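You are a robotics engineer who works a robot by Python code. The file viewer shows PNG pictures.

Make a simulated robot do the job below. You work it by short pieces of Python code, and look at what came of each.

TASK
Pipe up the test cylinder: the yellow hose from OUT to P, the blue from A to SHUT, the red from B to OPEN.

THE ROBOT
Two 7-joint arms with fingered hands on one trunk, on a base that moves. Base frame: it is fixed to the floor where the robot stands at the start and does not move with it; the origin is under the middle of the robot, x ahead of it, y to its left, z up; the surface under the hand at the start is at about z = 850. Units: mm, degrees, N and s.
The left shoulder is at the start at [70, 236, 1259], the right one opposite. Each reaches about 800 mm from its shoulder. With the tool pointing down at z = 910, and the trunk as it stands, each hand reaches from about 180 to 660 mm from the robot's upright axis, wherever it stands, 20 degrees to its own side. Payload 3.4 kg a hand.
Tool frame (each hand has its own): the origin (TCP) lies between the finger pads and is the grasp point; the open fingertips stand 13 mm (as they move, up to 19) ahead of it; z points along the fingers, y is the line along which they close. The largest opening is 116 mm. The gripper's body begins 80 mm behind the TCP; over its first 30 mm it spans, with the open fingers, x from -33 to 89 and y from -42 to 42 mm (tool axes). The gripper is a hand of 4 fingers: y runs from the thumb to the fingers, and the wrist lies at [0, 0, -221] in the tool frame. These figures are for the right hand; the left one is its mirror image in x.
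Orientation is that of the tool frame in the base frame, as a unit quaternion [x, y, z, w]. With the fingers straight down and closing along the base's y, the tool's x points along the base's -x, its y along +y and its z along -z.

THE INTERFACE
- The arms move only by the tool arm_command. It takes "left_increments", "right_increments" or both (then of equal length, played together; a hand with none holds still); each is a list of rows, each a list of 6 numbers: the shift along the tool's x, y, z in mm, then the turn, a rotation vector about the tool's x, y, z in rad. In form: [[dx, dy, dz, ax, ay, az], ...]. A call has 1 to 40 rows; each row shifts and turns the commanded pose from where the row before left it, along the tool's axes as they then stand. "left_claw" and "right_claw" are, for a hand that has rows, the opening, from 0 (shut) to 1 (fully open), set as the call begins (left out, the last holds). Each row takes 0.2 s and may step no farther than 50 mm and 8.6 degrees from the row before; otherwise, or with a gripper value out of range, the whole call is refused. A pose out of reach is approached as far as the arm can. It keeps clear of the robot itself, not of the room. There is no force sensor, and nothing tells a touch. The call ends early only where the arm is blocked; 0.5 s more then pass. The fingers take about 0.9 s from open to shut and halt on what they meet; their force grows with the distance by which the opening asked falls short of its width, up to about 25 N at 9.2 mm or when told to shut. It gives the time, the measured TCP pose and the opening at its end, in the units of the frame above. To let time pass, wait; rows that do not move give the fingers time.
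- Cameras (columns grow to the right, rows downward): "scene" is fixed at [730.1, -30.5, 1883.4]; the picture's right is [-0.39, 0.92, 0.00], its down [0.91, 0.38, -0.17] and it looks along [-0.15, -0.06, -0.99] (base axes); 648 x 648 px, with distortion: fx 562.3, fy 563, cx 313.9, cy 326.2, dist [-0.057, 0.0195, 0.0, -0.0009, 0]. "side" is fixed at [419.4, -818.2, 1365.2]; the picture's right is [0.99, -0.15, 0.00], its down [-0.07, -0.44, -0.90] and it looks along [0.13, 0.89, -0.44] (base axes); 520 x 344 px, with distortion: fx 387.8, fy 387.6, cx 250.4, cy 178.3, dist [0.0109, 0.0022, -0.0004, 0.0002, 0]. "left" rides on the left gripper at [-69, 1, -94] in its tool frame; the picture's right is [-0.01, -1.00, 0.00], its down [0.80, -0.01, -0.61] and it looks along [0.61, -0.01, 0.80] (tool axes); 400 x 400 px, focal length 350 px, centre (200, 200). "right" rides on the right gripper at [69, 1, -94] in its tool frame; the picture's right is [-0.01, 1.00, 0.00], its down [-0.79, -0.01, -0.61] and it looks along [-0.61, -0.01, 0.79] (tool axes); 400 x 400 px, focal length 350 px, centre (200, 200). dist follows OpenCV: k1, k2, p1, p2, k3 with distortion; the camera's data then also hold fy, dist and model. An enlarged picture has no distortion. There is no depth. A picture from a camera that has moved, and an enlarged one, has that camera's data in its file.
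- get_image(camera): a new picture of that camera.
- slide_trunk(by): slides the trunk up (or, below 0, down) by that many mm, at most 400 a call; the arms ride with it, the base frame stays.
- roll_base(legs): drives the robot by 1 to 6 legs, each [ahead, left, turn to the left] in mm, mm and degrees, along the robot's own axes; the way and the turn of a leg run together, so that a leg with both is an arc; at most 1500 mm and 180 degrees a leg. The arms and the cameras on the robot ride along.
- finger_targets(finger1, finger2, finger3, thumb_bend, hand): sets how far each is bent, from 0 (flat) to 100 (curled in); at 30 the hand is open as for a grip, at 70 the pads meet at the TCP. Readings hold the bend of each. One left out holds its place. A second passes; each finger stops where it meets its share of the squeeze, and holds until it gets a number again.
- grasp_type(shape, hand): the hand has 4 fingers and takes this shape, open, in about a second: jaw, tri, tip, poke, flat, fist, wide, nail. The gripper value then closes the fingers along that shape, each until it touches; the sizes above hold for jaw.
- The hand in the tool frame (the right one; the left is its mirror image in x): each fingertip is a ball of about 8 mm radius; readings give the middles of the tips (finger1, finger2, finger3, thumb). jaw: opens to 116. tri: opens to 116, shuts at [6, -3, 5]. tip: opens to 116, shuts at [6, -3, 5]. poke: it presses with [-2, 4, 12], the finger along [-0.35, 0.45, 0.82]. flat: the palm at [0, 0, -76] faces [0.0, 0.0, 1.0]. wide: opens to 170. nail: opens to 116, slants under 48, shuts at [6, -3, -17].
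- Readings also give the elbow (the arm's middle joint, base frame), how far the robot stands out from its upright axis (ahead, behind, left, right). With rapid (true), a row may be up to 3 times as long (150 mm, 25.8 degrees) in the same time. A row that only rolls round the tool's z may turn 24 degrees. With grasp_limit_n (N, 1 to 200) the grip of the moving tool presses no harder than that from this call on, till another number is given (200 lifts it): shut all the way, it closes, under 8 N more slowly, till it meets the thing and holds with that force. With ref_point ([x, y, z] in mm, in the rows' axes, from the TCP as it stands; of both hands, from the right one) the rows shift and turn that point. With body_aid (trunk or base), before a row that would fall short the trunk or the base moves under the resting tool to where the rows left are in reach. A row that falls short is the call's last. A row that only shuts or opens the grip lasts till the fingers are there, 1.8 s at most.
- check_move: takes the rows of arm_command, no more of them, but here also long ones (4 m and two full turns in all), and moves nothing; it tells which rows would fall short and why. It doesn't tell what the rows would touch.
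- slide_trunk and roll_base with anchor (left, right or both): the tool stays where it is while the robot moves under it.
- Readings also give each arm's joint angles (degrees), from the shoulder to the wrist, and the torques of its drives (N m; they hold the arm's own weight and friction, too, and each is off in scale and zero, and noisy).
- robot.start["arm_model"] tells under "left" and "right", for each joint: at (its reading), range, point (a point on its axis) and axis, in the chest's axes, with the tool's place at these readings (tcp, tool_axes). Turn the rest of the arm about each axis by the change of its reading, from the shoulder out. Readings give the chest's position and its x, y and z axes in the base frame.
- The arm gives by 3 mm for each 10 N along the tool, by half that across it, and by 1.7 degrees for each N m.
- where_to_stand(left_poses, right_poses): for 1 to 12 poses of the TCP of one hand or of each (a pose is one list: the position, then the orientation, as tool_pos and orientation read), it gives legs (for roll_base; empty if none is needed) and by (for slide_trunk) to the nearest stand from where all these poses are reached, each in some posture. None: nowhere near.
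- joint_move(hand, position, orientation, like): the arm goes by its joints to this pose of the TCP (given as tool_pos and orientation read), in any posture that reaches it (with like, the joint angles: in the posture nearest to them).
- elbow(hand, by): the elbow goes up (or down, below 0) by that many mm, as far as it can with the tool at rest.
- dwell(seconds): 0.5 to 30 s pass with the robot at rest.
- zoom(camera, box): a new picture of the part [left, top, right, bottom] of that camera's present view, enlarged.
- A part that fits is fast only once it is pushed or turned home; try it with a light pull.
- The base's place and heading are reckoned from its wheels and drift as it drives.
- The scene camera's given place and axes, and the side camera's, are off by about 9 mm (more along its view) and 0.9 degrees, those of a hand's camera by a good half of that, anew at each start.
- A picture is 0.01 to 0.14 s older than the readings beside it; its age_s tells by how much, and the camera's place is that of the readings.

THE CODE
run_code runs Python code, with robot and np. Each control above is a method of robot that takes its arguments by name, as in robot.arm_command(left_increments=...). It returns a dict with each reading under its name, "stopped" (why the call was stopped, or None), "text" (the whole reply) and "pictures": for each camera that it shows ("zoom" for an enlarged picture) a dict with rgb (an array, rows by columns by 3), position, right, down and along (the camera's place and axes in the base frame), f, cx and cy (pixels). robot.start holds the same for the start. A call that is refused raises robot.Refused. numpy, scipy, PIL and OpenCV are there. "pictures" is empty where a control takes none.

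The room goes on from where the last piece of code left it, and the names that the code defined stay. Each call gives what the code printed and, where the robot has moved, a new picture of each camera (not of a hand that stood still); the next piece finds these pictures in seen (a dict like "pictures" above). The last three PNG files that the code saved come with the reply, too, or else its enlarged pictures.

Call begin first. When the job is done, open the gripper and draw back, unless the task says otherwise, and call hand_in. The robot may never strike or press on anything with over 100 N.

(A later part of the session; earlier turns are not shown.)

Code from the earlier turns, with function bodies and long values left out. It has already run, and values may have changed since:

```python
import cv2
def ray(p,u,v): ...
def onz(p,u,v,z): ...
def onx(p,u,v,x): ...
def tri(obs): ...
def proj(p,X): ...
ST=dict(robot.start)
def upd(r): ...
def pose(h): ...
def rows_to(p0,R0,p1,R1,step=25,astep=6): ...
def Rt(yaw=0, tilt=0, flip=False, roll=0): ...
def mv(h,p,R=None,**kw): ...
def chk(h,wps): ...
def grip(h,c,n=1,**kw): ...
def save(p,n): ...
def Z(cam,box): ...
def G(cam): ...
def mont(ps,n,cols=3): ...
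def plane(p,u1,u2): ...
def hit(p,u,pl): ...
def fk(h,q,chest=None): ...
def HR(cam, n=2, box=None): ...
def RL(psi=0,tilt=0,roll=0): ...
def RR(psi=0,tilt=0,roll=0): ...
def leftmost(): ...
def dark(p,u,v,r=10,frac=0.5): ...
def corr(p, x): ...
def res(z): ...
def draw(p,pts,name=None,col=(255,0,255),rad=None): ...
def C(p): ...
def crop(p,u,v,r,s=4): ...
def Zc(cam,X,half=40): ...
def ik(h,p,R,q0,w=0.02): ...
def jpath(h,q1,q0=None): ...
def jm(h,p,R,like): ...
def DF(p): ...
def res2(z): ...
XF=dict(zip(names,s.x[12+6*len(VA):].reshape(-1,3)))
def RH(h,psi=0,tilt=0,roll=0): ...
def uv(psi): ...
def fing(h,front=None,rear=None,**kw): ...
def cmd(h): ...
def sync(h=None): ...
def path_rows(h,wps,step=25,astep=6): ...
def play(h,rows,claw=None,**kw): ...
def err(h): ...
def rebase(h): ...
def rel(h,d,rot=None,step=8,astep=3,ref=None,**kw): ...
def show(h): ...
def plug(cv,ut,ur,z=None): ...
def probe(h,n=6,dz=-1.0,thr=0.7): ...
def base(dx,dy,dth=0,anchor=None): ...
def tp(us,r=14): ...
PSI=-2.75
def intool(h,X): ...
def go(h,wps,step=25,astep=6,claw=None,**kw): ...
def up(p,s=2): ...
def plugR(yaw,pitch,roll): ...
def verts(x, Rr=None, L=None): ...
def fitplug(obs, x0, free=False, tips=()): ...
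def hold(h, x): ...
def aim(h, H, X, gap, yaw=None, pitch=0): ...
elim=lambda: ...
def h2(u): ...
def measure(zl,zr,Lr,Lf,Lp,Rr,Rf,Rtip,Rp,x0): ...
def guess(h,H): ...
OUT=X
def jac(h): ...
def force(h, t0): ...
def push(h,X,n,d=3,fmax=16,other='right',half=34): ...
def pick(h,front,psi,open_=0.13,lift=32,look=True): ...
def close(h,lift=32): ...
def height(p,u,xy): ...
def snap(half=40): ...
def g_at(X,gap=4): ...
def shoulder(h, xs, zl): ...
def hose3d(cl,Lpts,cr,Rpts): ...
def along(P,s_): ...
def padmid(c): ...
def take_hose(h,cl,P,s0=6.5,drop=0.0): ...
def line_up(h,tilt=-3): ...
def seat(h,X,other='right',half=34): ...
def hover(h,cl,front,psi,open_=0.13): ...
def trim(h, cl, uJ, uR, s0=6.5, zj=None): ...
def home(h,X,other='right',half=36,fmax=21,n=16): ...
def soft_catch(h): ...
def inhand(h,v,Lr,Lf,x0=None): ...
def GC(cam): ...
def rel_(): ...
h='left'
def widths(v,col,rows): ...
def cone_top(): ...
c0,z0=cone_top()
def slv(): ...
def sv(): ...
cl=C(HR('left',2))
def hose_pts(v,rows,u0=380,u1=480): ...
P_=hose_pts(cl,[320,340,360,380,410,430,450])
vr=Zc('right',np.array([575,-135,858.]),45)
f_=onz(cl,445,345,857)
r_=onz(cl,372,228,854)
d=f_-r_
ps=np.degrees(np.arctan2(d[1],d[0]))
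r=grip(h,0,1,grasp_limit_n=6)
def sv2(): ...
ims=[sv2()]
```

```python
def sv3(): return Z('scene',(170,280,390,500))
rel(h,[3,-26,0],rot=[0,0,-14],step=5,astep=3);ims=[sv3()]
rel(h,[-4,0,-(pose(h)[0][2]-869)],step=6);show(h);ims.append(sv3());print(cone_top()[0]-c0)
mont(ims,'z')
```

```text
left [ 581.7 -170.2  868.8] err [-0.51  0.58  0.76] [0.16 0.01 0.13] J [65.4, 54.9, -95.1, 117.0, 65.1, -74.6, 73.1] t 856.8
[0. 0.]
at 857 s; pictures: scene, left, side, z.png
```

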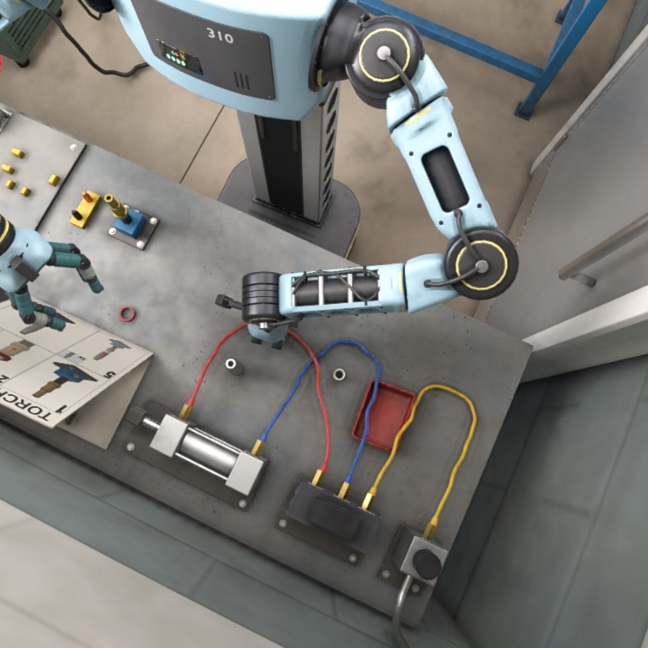

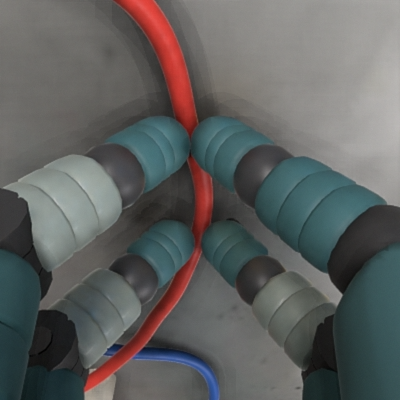

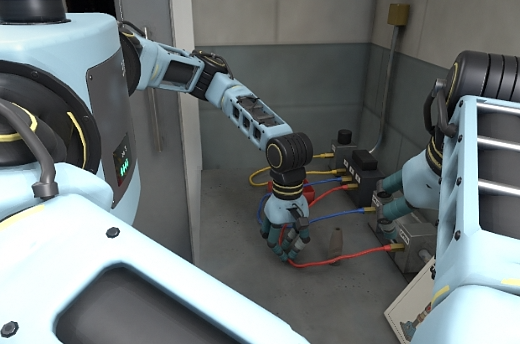

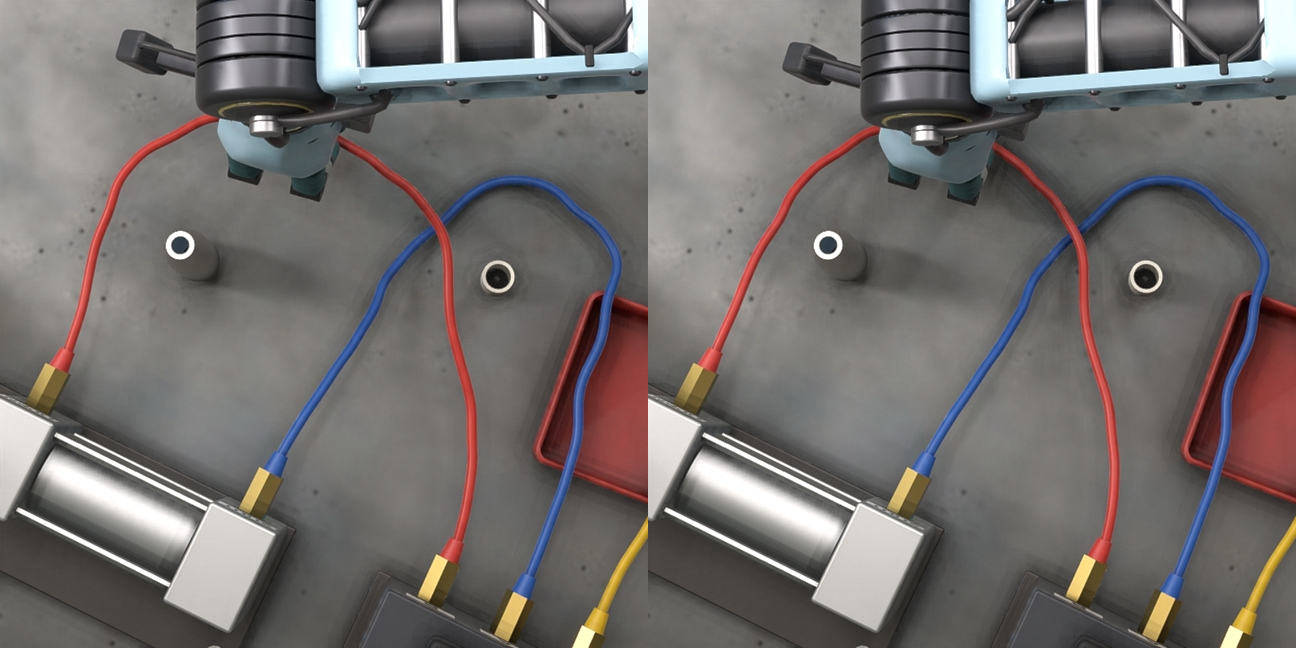

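```python
rel(h,[0,0,-2.5]);grip(h,0.08,2,grasp_limit_n=200);grip(h,0.2,2)
rel(h,[0,0,40],step=8);rel(h,[10,0,90],step=18);show(h)
upd(robot.dwell(seconds=3));print(cone_top()[0]-c0)
save(sv3(),'z')
```

```text
left [ 591.1 -171.5  994.6] err [-1.11 -0.72 -0.94] [-0.01  0.16 -0.36] J [77.7, 58.4, -85.1, 124.5, 81.4, -89.0, 72.4] t 863.4
[0. 0.]
at 866 s; pictures: scene, left, side, z.png
```

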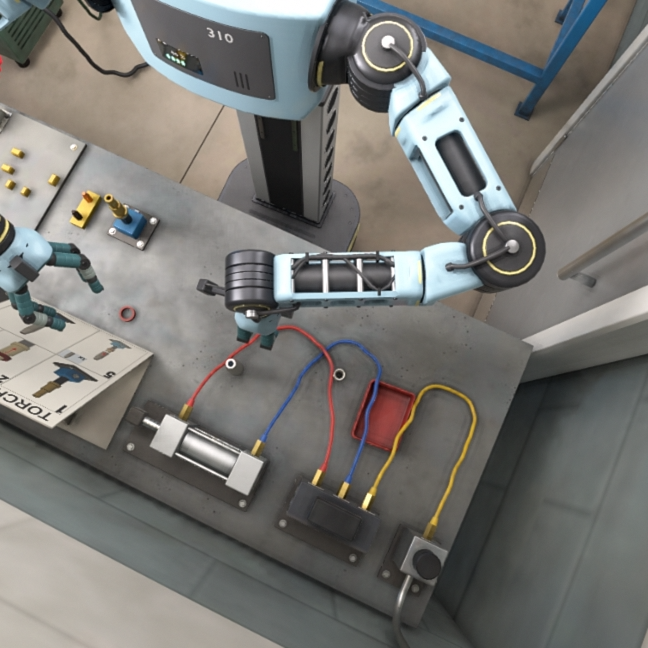

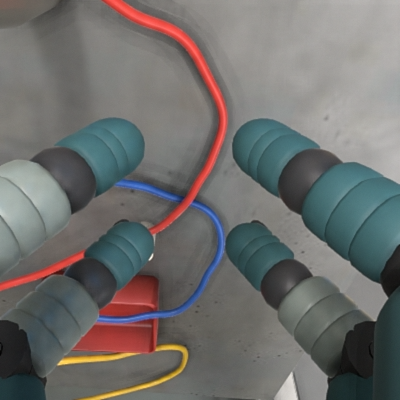

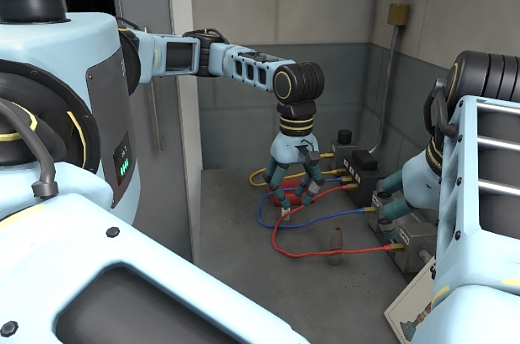

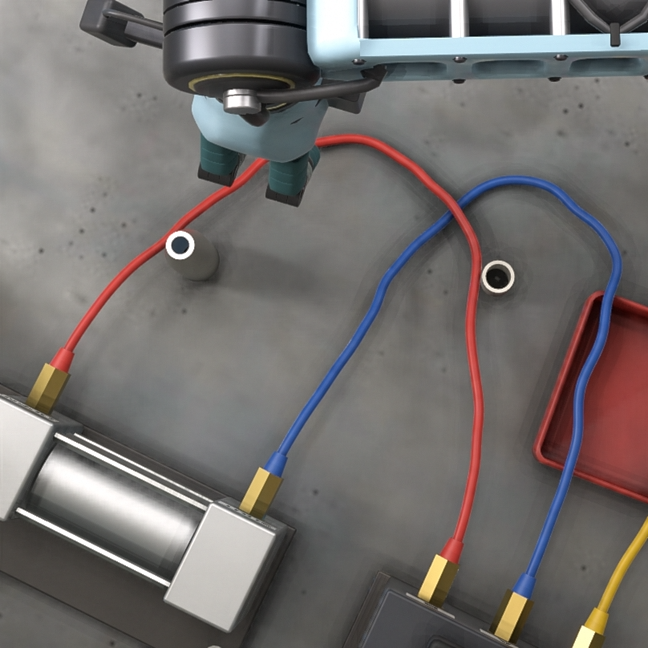

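```python
go(h,[((620,-150,1020),RL(60,0)),((650,-130,1030),RL(15,0))],step=22,astep=6,claw=0.6);show(h)
S=np.array([621,-30,865.])
def slv2(): return [cv2.resize(Zc('side',S,22)['rgb'],(600,400)),cv2.resize(Z('scene',(309,345,369,405))['rgb'],(400,400))]
a=slv2();upd(robot.dwell(seconds=15));b=slv2();print(cone_top()[0]-c0)
mont(a+b,'z',2)
```

```text
left [ 650.2 -130.5 1029.3] err [ 0.2 -0.5 -0.7] [-0.13  0.1  -0.05] J [87.0, 58.7, -87.4, 111.7, 88.5, -90.5, -22.1] t 871.6
[ -8.63 -36.85]
at 887 s; pictures: scene, left, side, z.png
```

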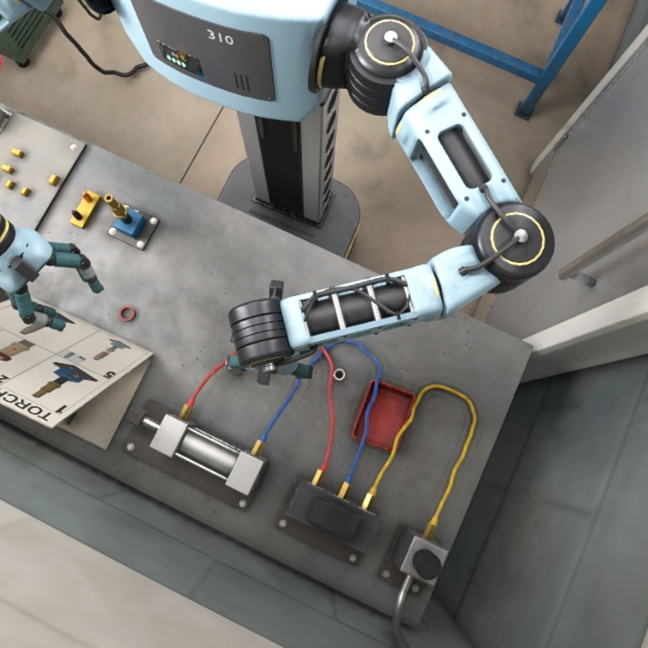

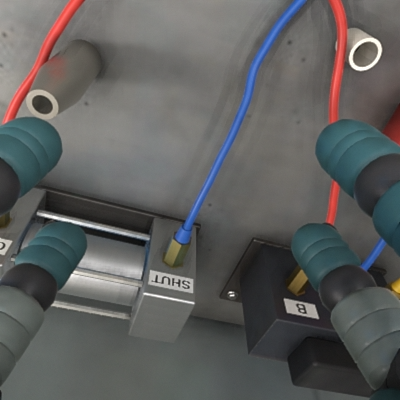

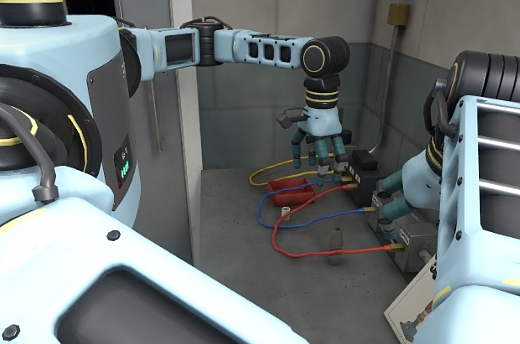

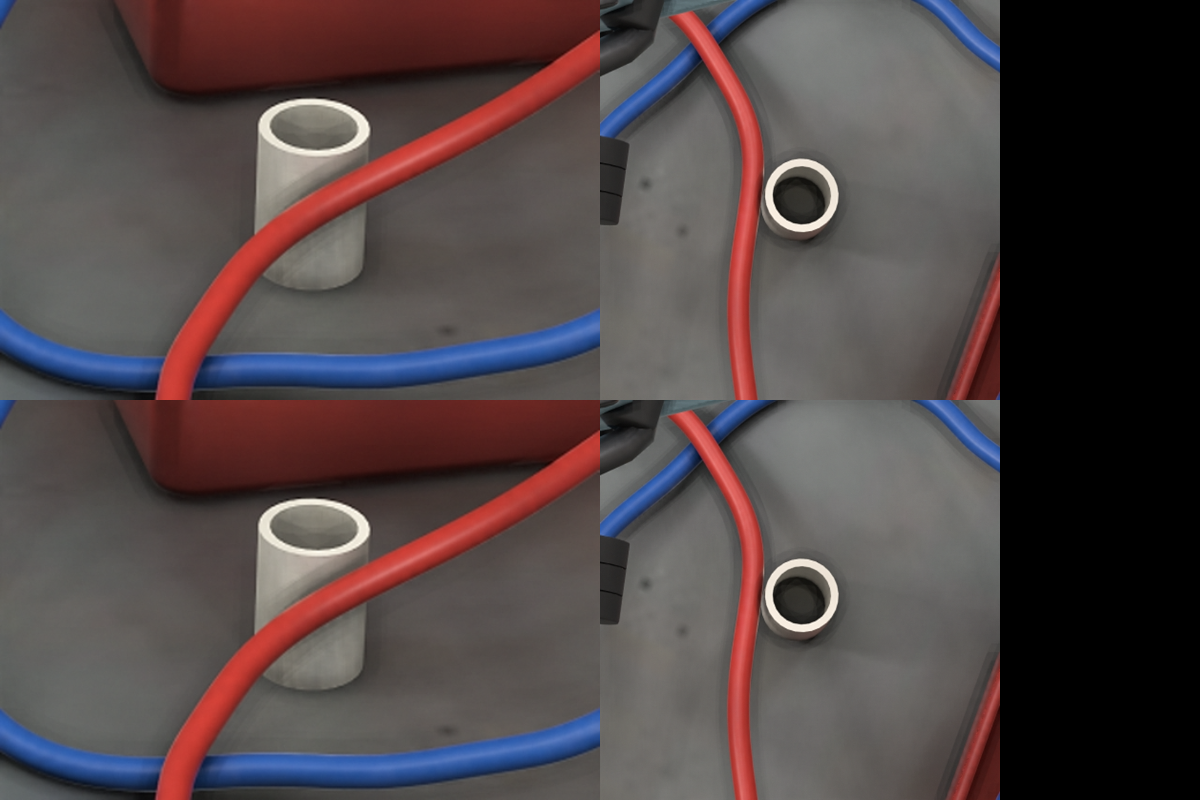

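```python
go(h,[((590,-190,1090),RL(15,0))],step=18,astep=6,claw=0.8);show(h);print(ST['left_elbow'])
go('right',[((690,-370,1050),RR(74,32))],step=15,astep=5,claw=0.8);rel_()
ports=[('OUT',np.array(OUT)),('P',XF['P']),('A',XF['A']),('B',XF['B']),('SHUT',XF['SHUT']),('OPEN',XF['OPEN'])]
top=[cv2.resize(Z('scene',(u-22,v-22,u+22,v+22))['rgb'],(330,330)) for u,v in [(431,534),(368,504),(344,493),(316,481),(257,451),(185,413)]]
sidev=[cv2.resize(Zc('right',X-uv(PSI)*12+[0,0,10],33 if n!='OPEN' else 48)['rgb'][::-1,::-1].copy(),(330,330)) for n,X in ports]
mont(top+sidev,'z',6);print(cone_top()[0]-c0)
s0=robot.start['pictures']['scene']['rgb'];s1=G('scene')['rgb']
mont([s0,s1],'a')
```

```text
left [ 591.4 -189.3 1089.8] err [ 1.4  0.7 -0.2] [ 0.   -0.   -0.05] J [92.2, 54.7, -81.8, 123.9, 96.4, -97.6, -5.3] t 889.0
[455.6, 84.3, 1266.0]
right elbow [ 495.6 -733.4 1170.1] 226 [65.3, 35.4, -64.4, 105.0, -101.0, 73.3, 78.5]
[0.   0.01]
at 891 s; pictures: scene, right, left, side, z.png, a.png
```

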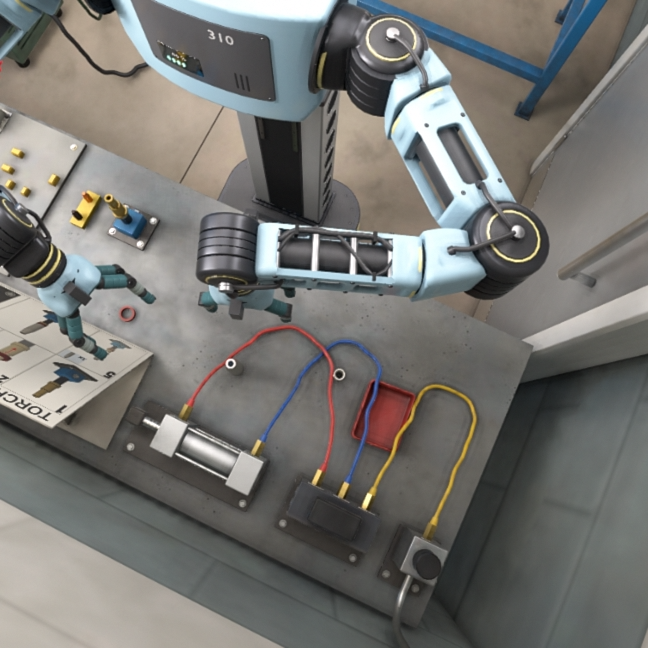

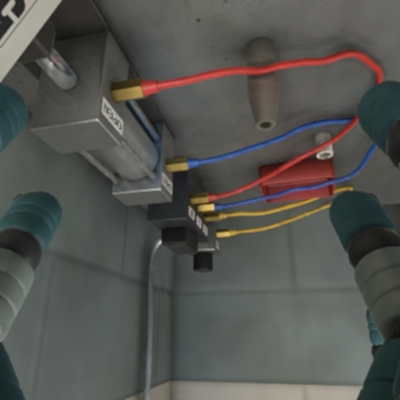

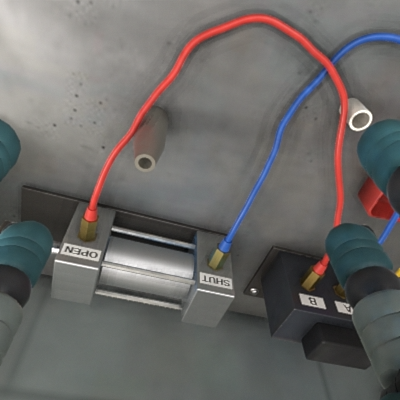

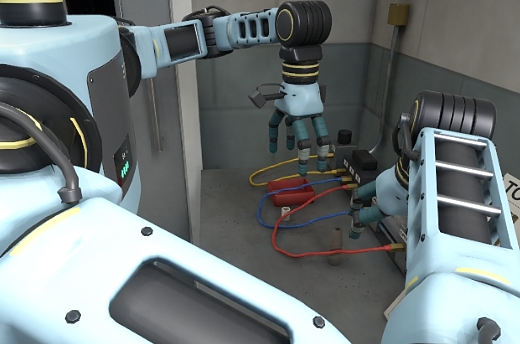

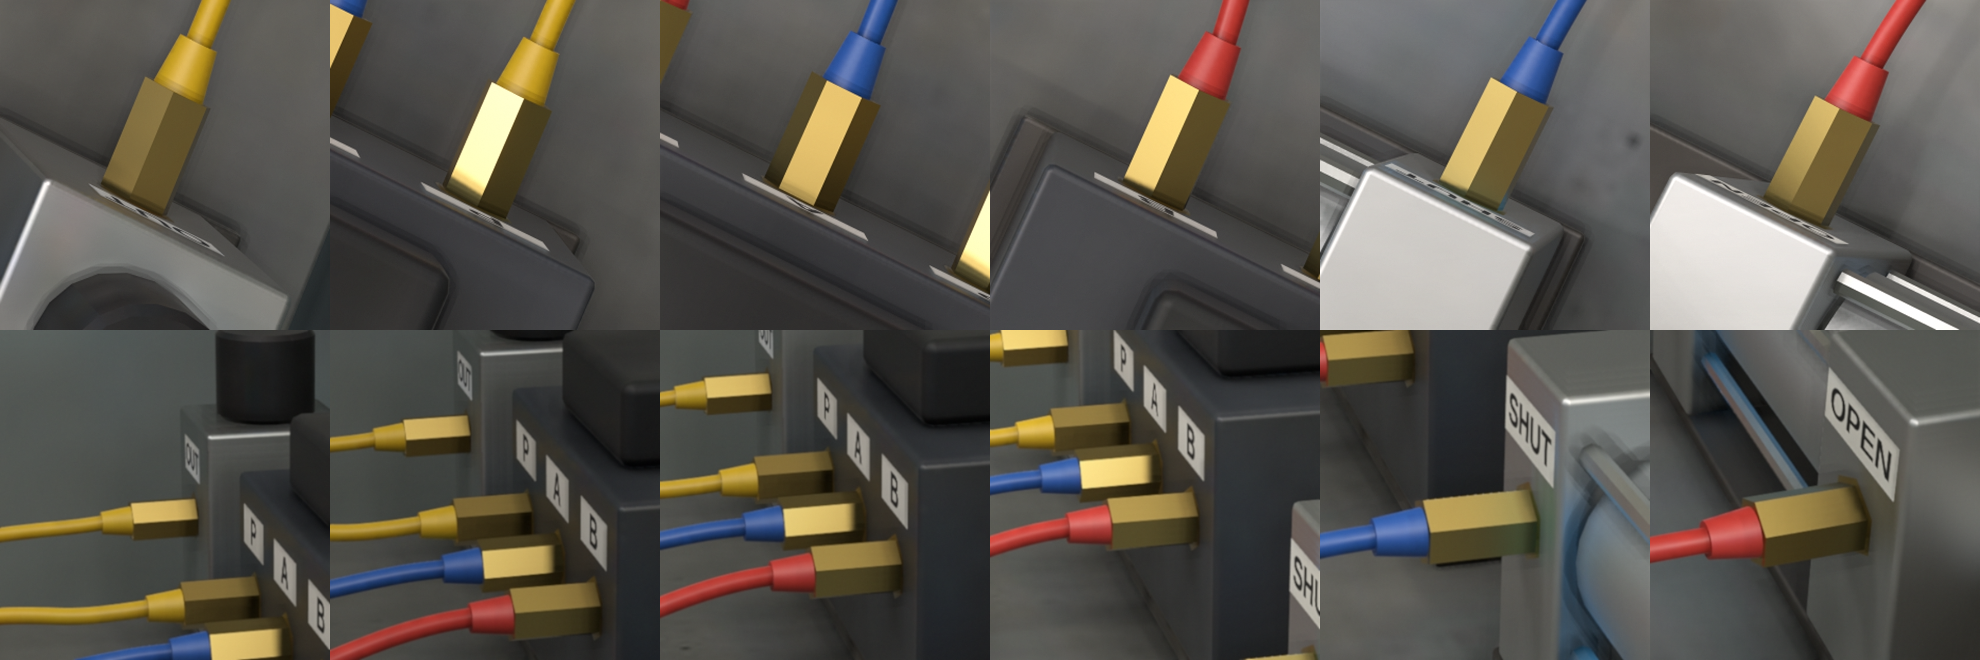

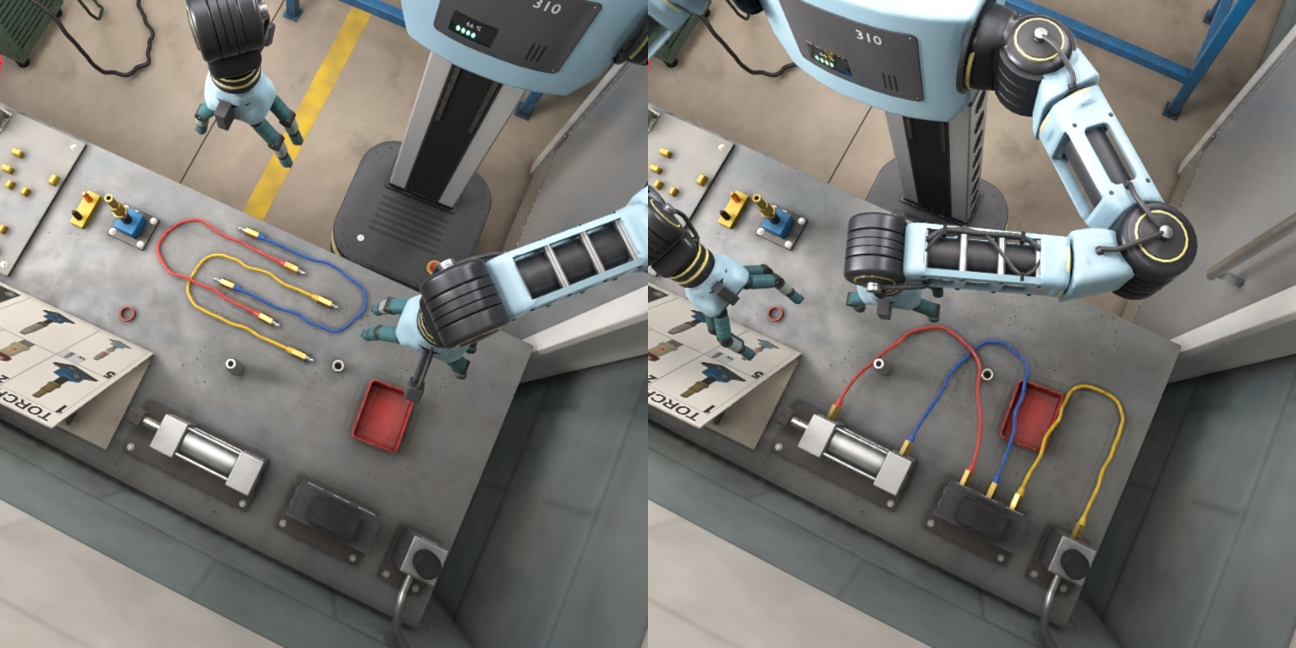

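```python
go('right',[((645,-410,1120),RR(74,20))],step=15,astep=5);rel_()
grip('right',1.0,2);grip('left',1.0,2);show('left');show('right')
upd(robot.dwell(seconds=2));print(cone_top()[0]-c0)
g=G('scene');print('sleeve shift mm',np.linalg.norm(onz(g,339.3,374.8,877)-onz(g,338,365.5,877)))
save(Z('scene',(130,270,490,630)),'z')
```

```text
right elbow [ 505.2 -741.  1215.3] 189 [76.2, 37.2, -61.6, 111.8, -92.1, 92.3, 87.3]
left [ 590.8 -187.4 1089.5] err [ 0.8  2.6 -0.5] [ 0.   -0.   -0.05] J [92.2, 54.7, -81.7, 123.9, 96.5, -97.6, -5.2] t 895.0
right [ 644.7 -410.1 1120.5] err [-0.3 -0.1  0.5] [0.09 0.12 0.25] J [76.3, 37.1, -61.6, 111.7, -92.1, 92.4, 87.4] t 895.0
[0. 0.]
sleeve shift mm 16.823605415418303
at 897 s; pictures: scene, right, left, side, z.png
```

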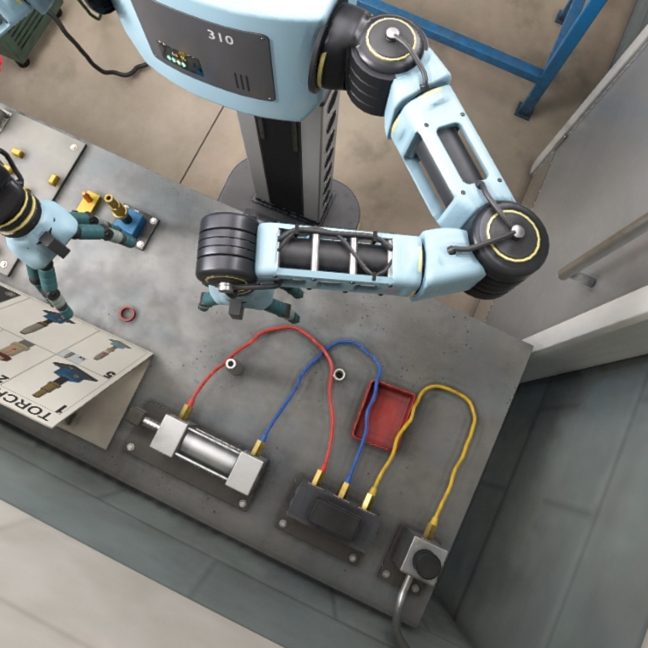

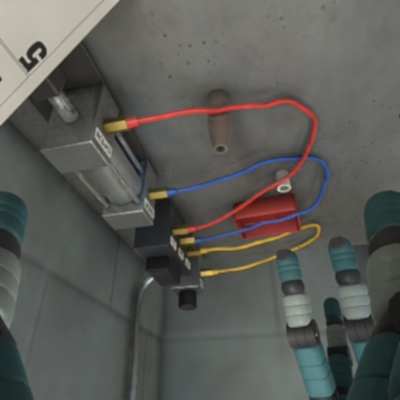

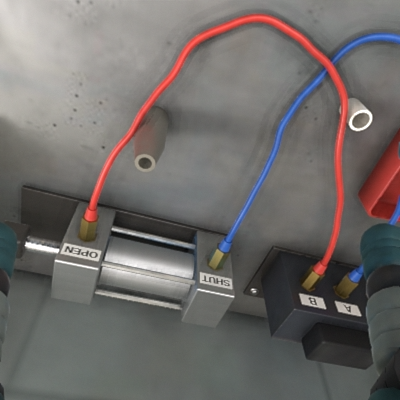

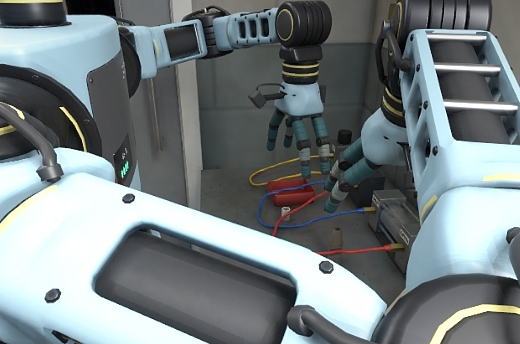

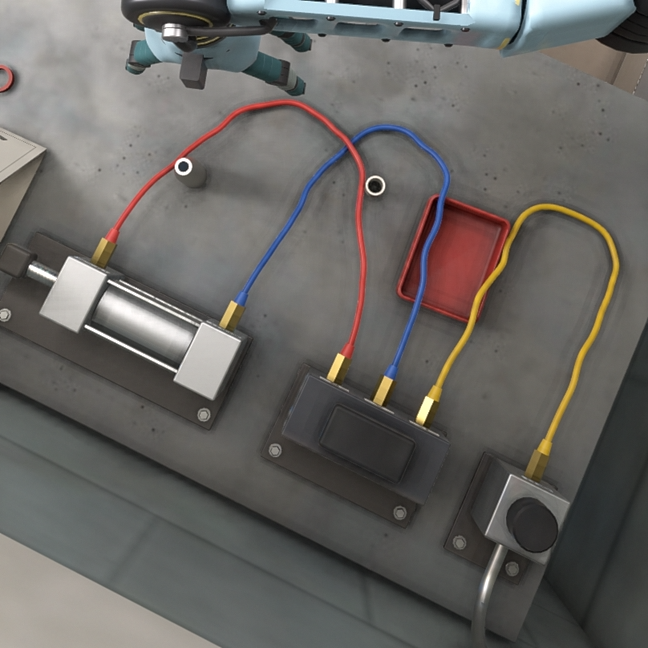

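Request:
hand_in()

```text
Handed in.
```

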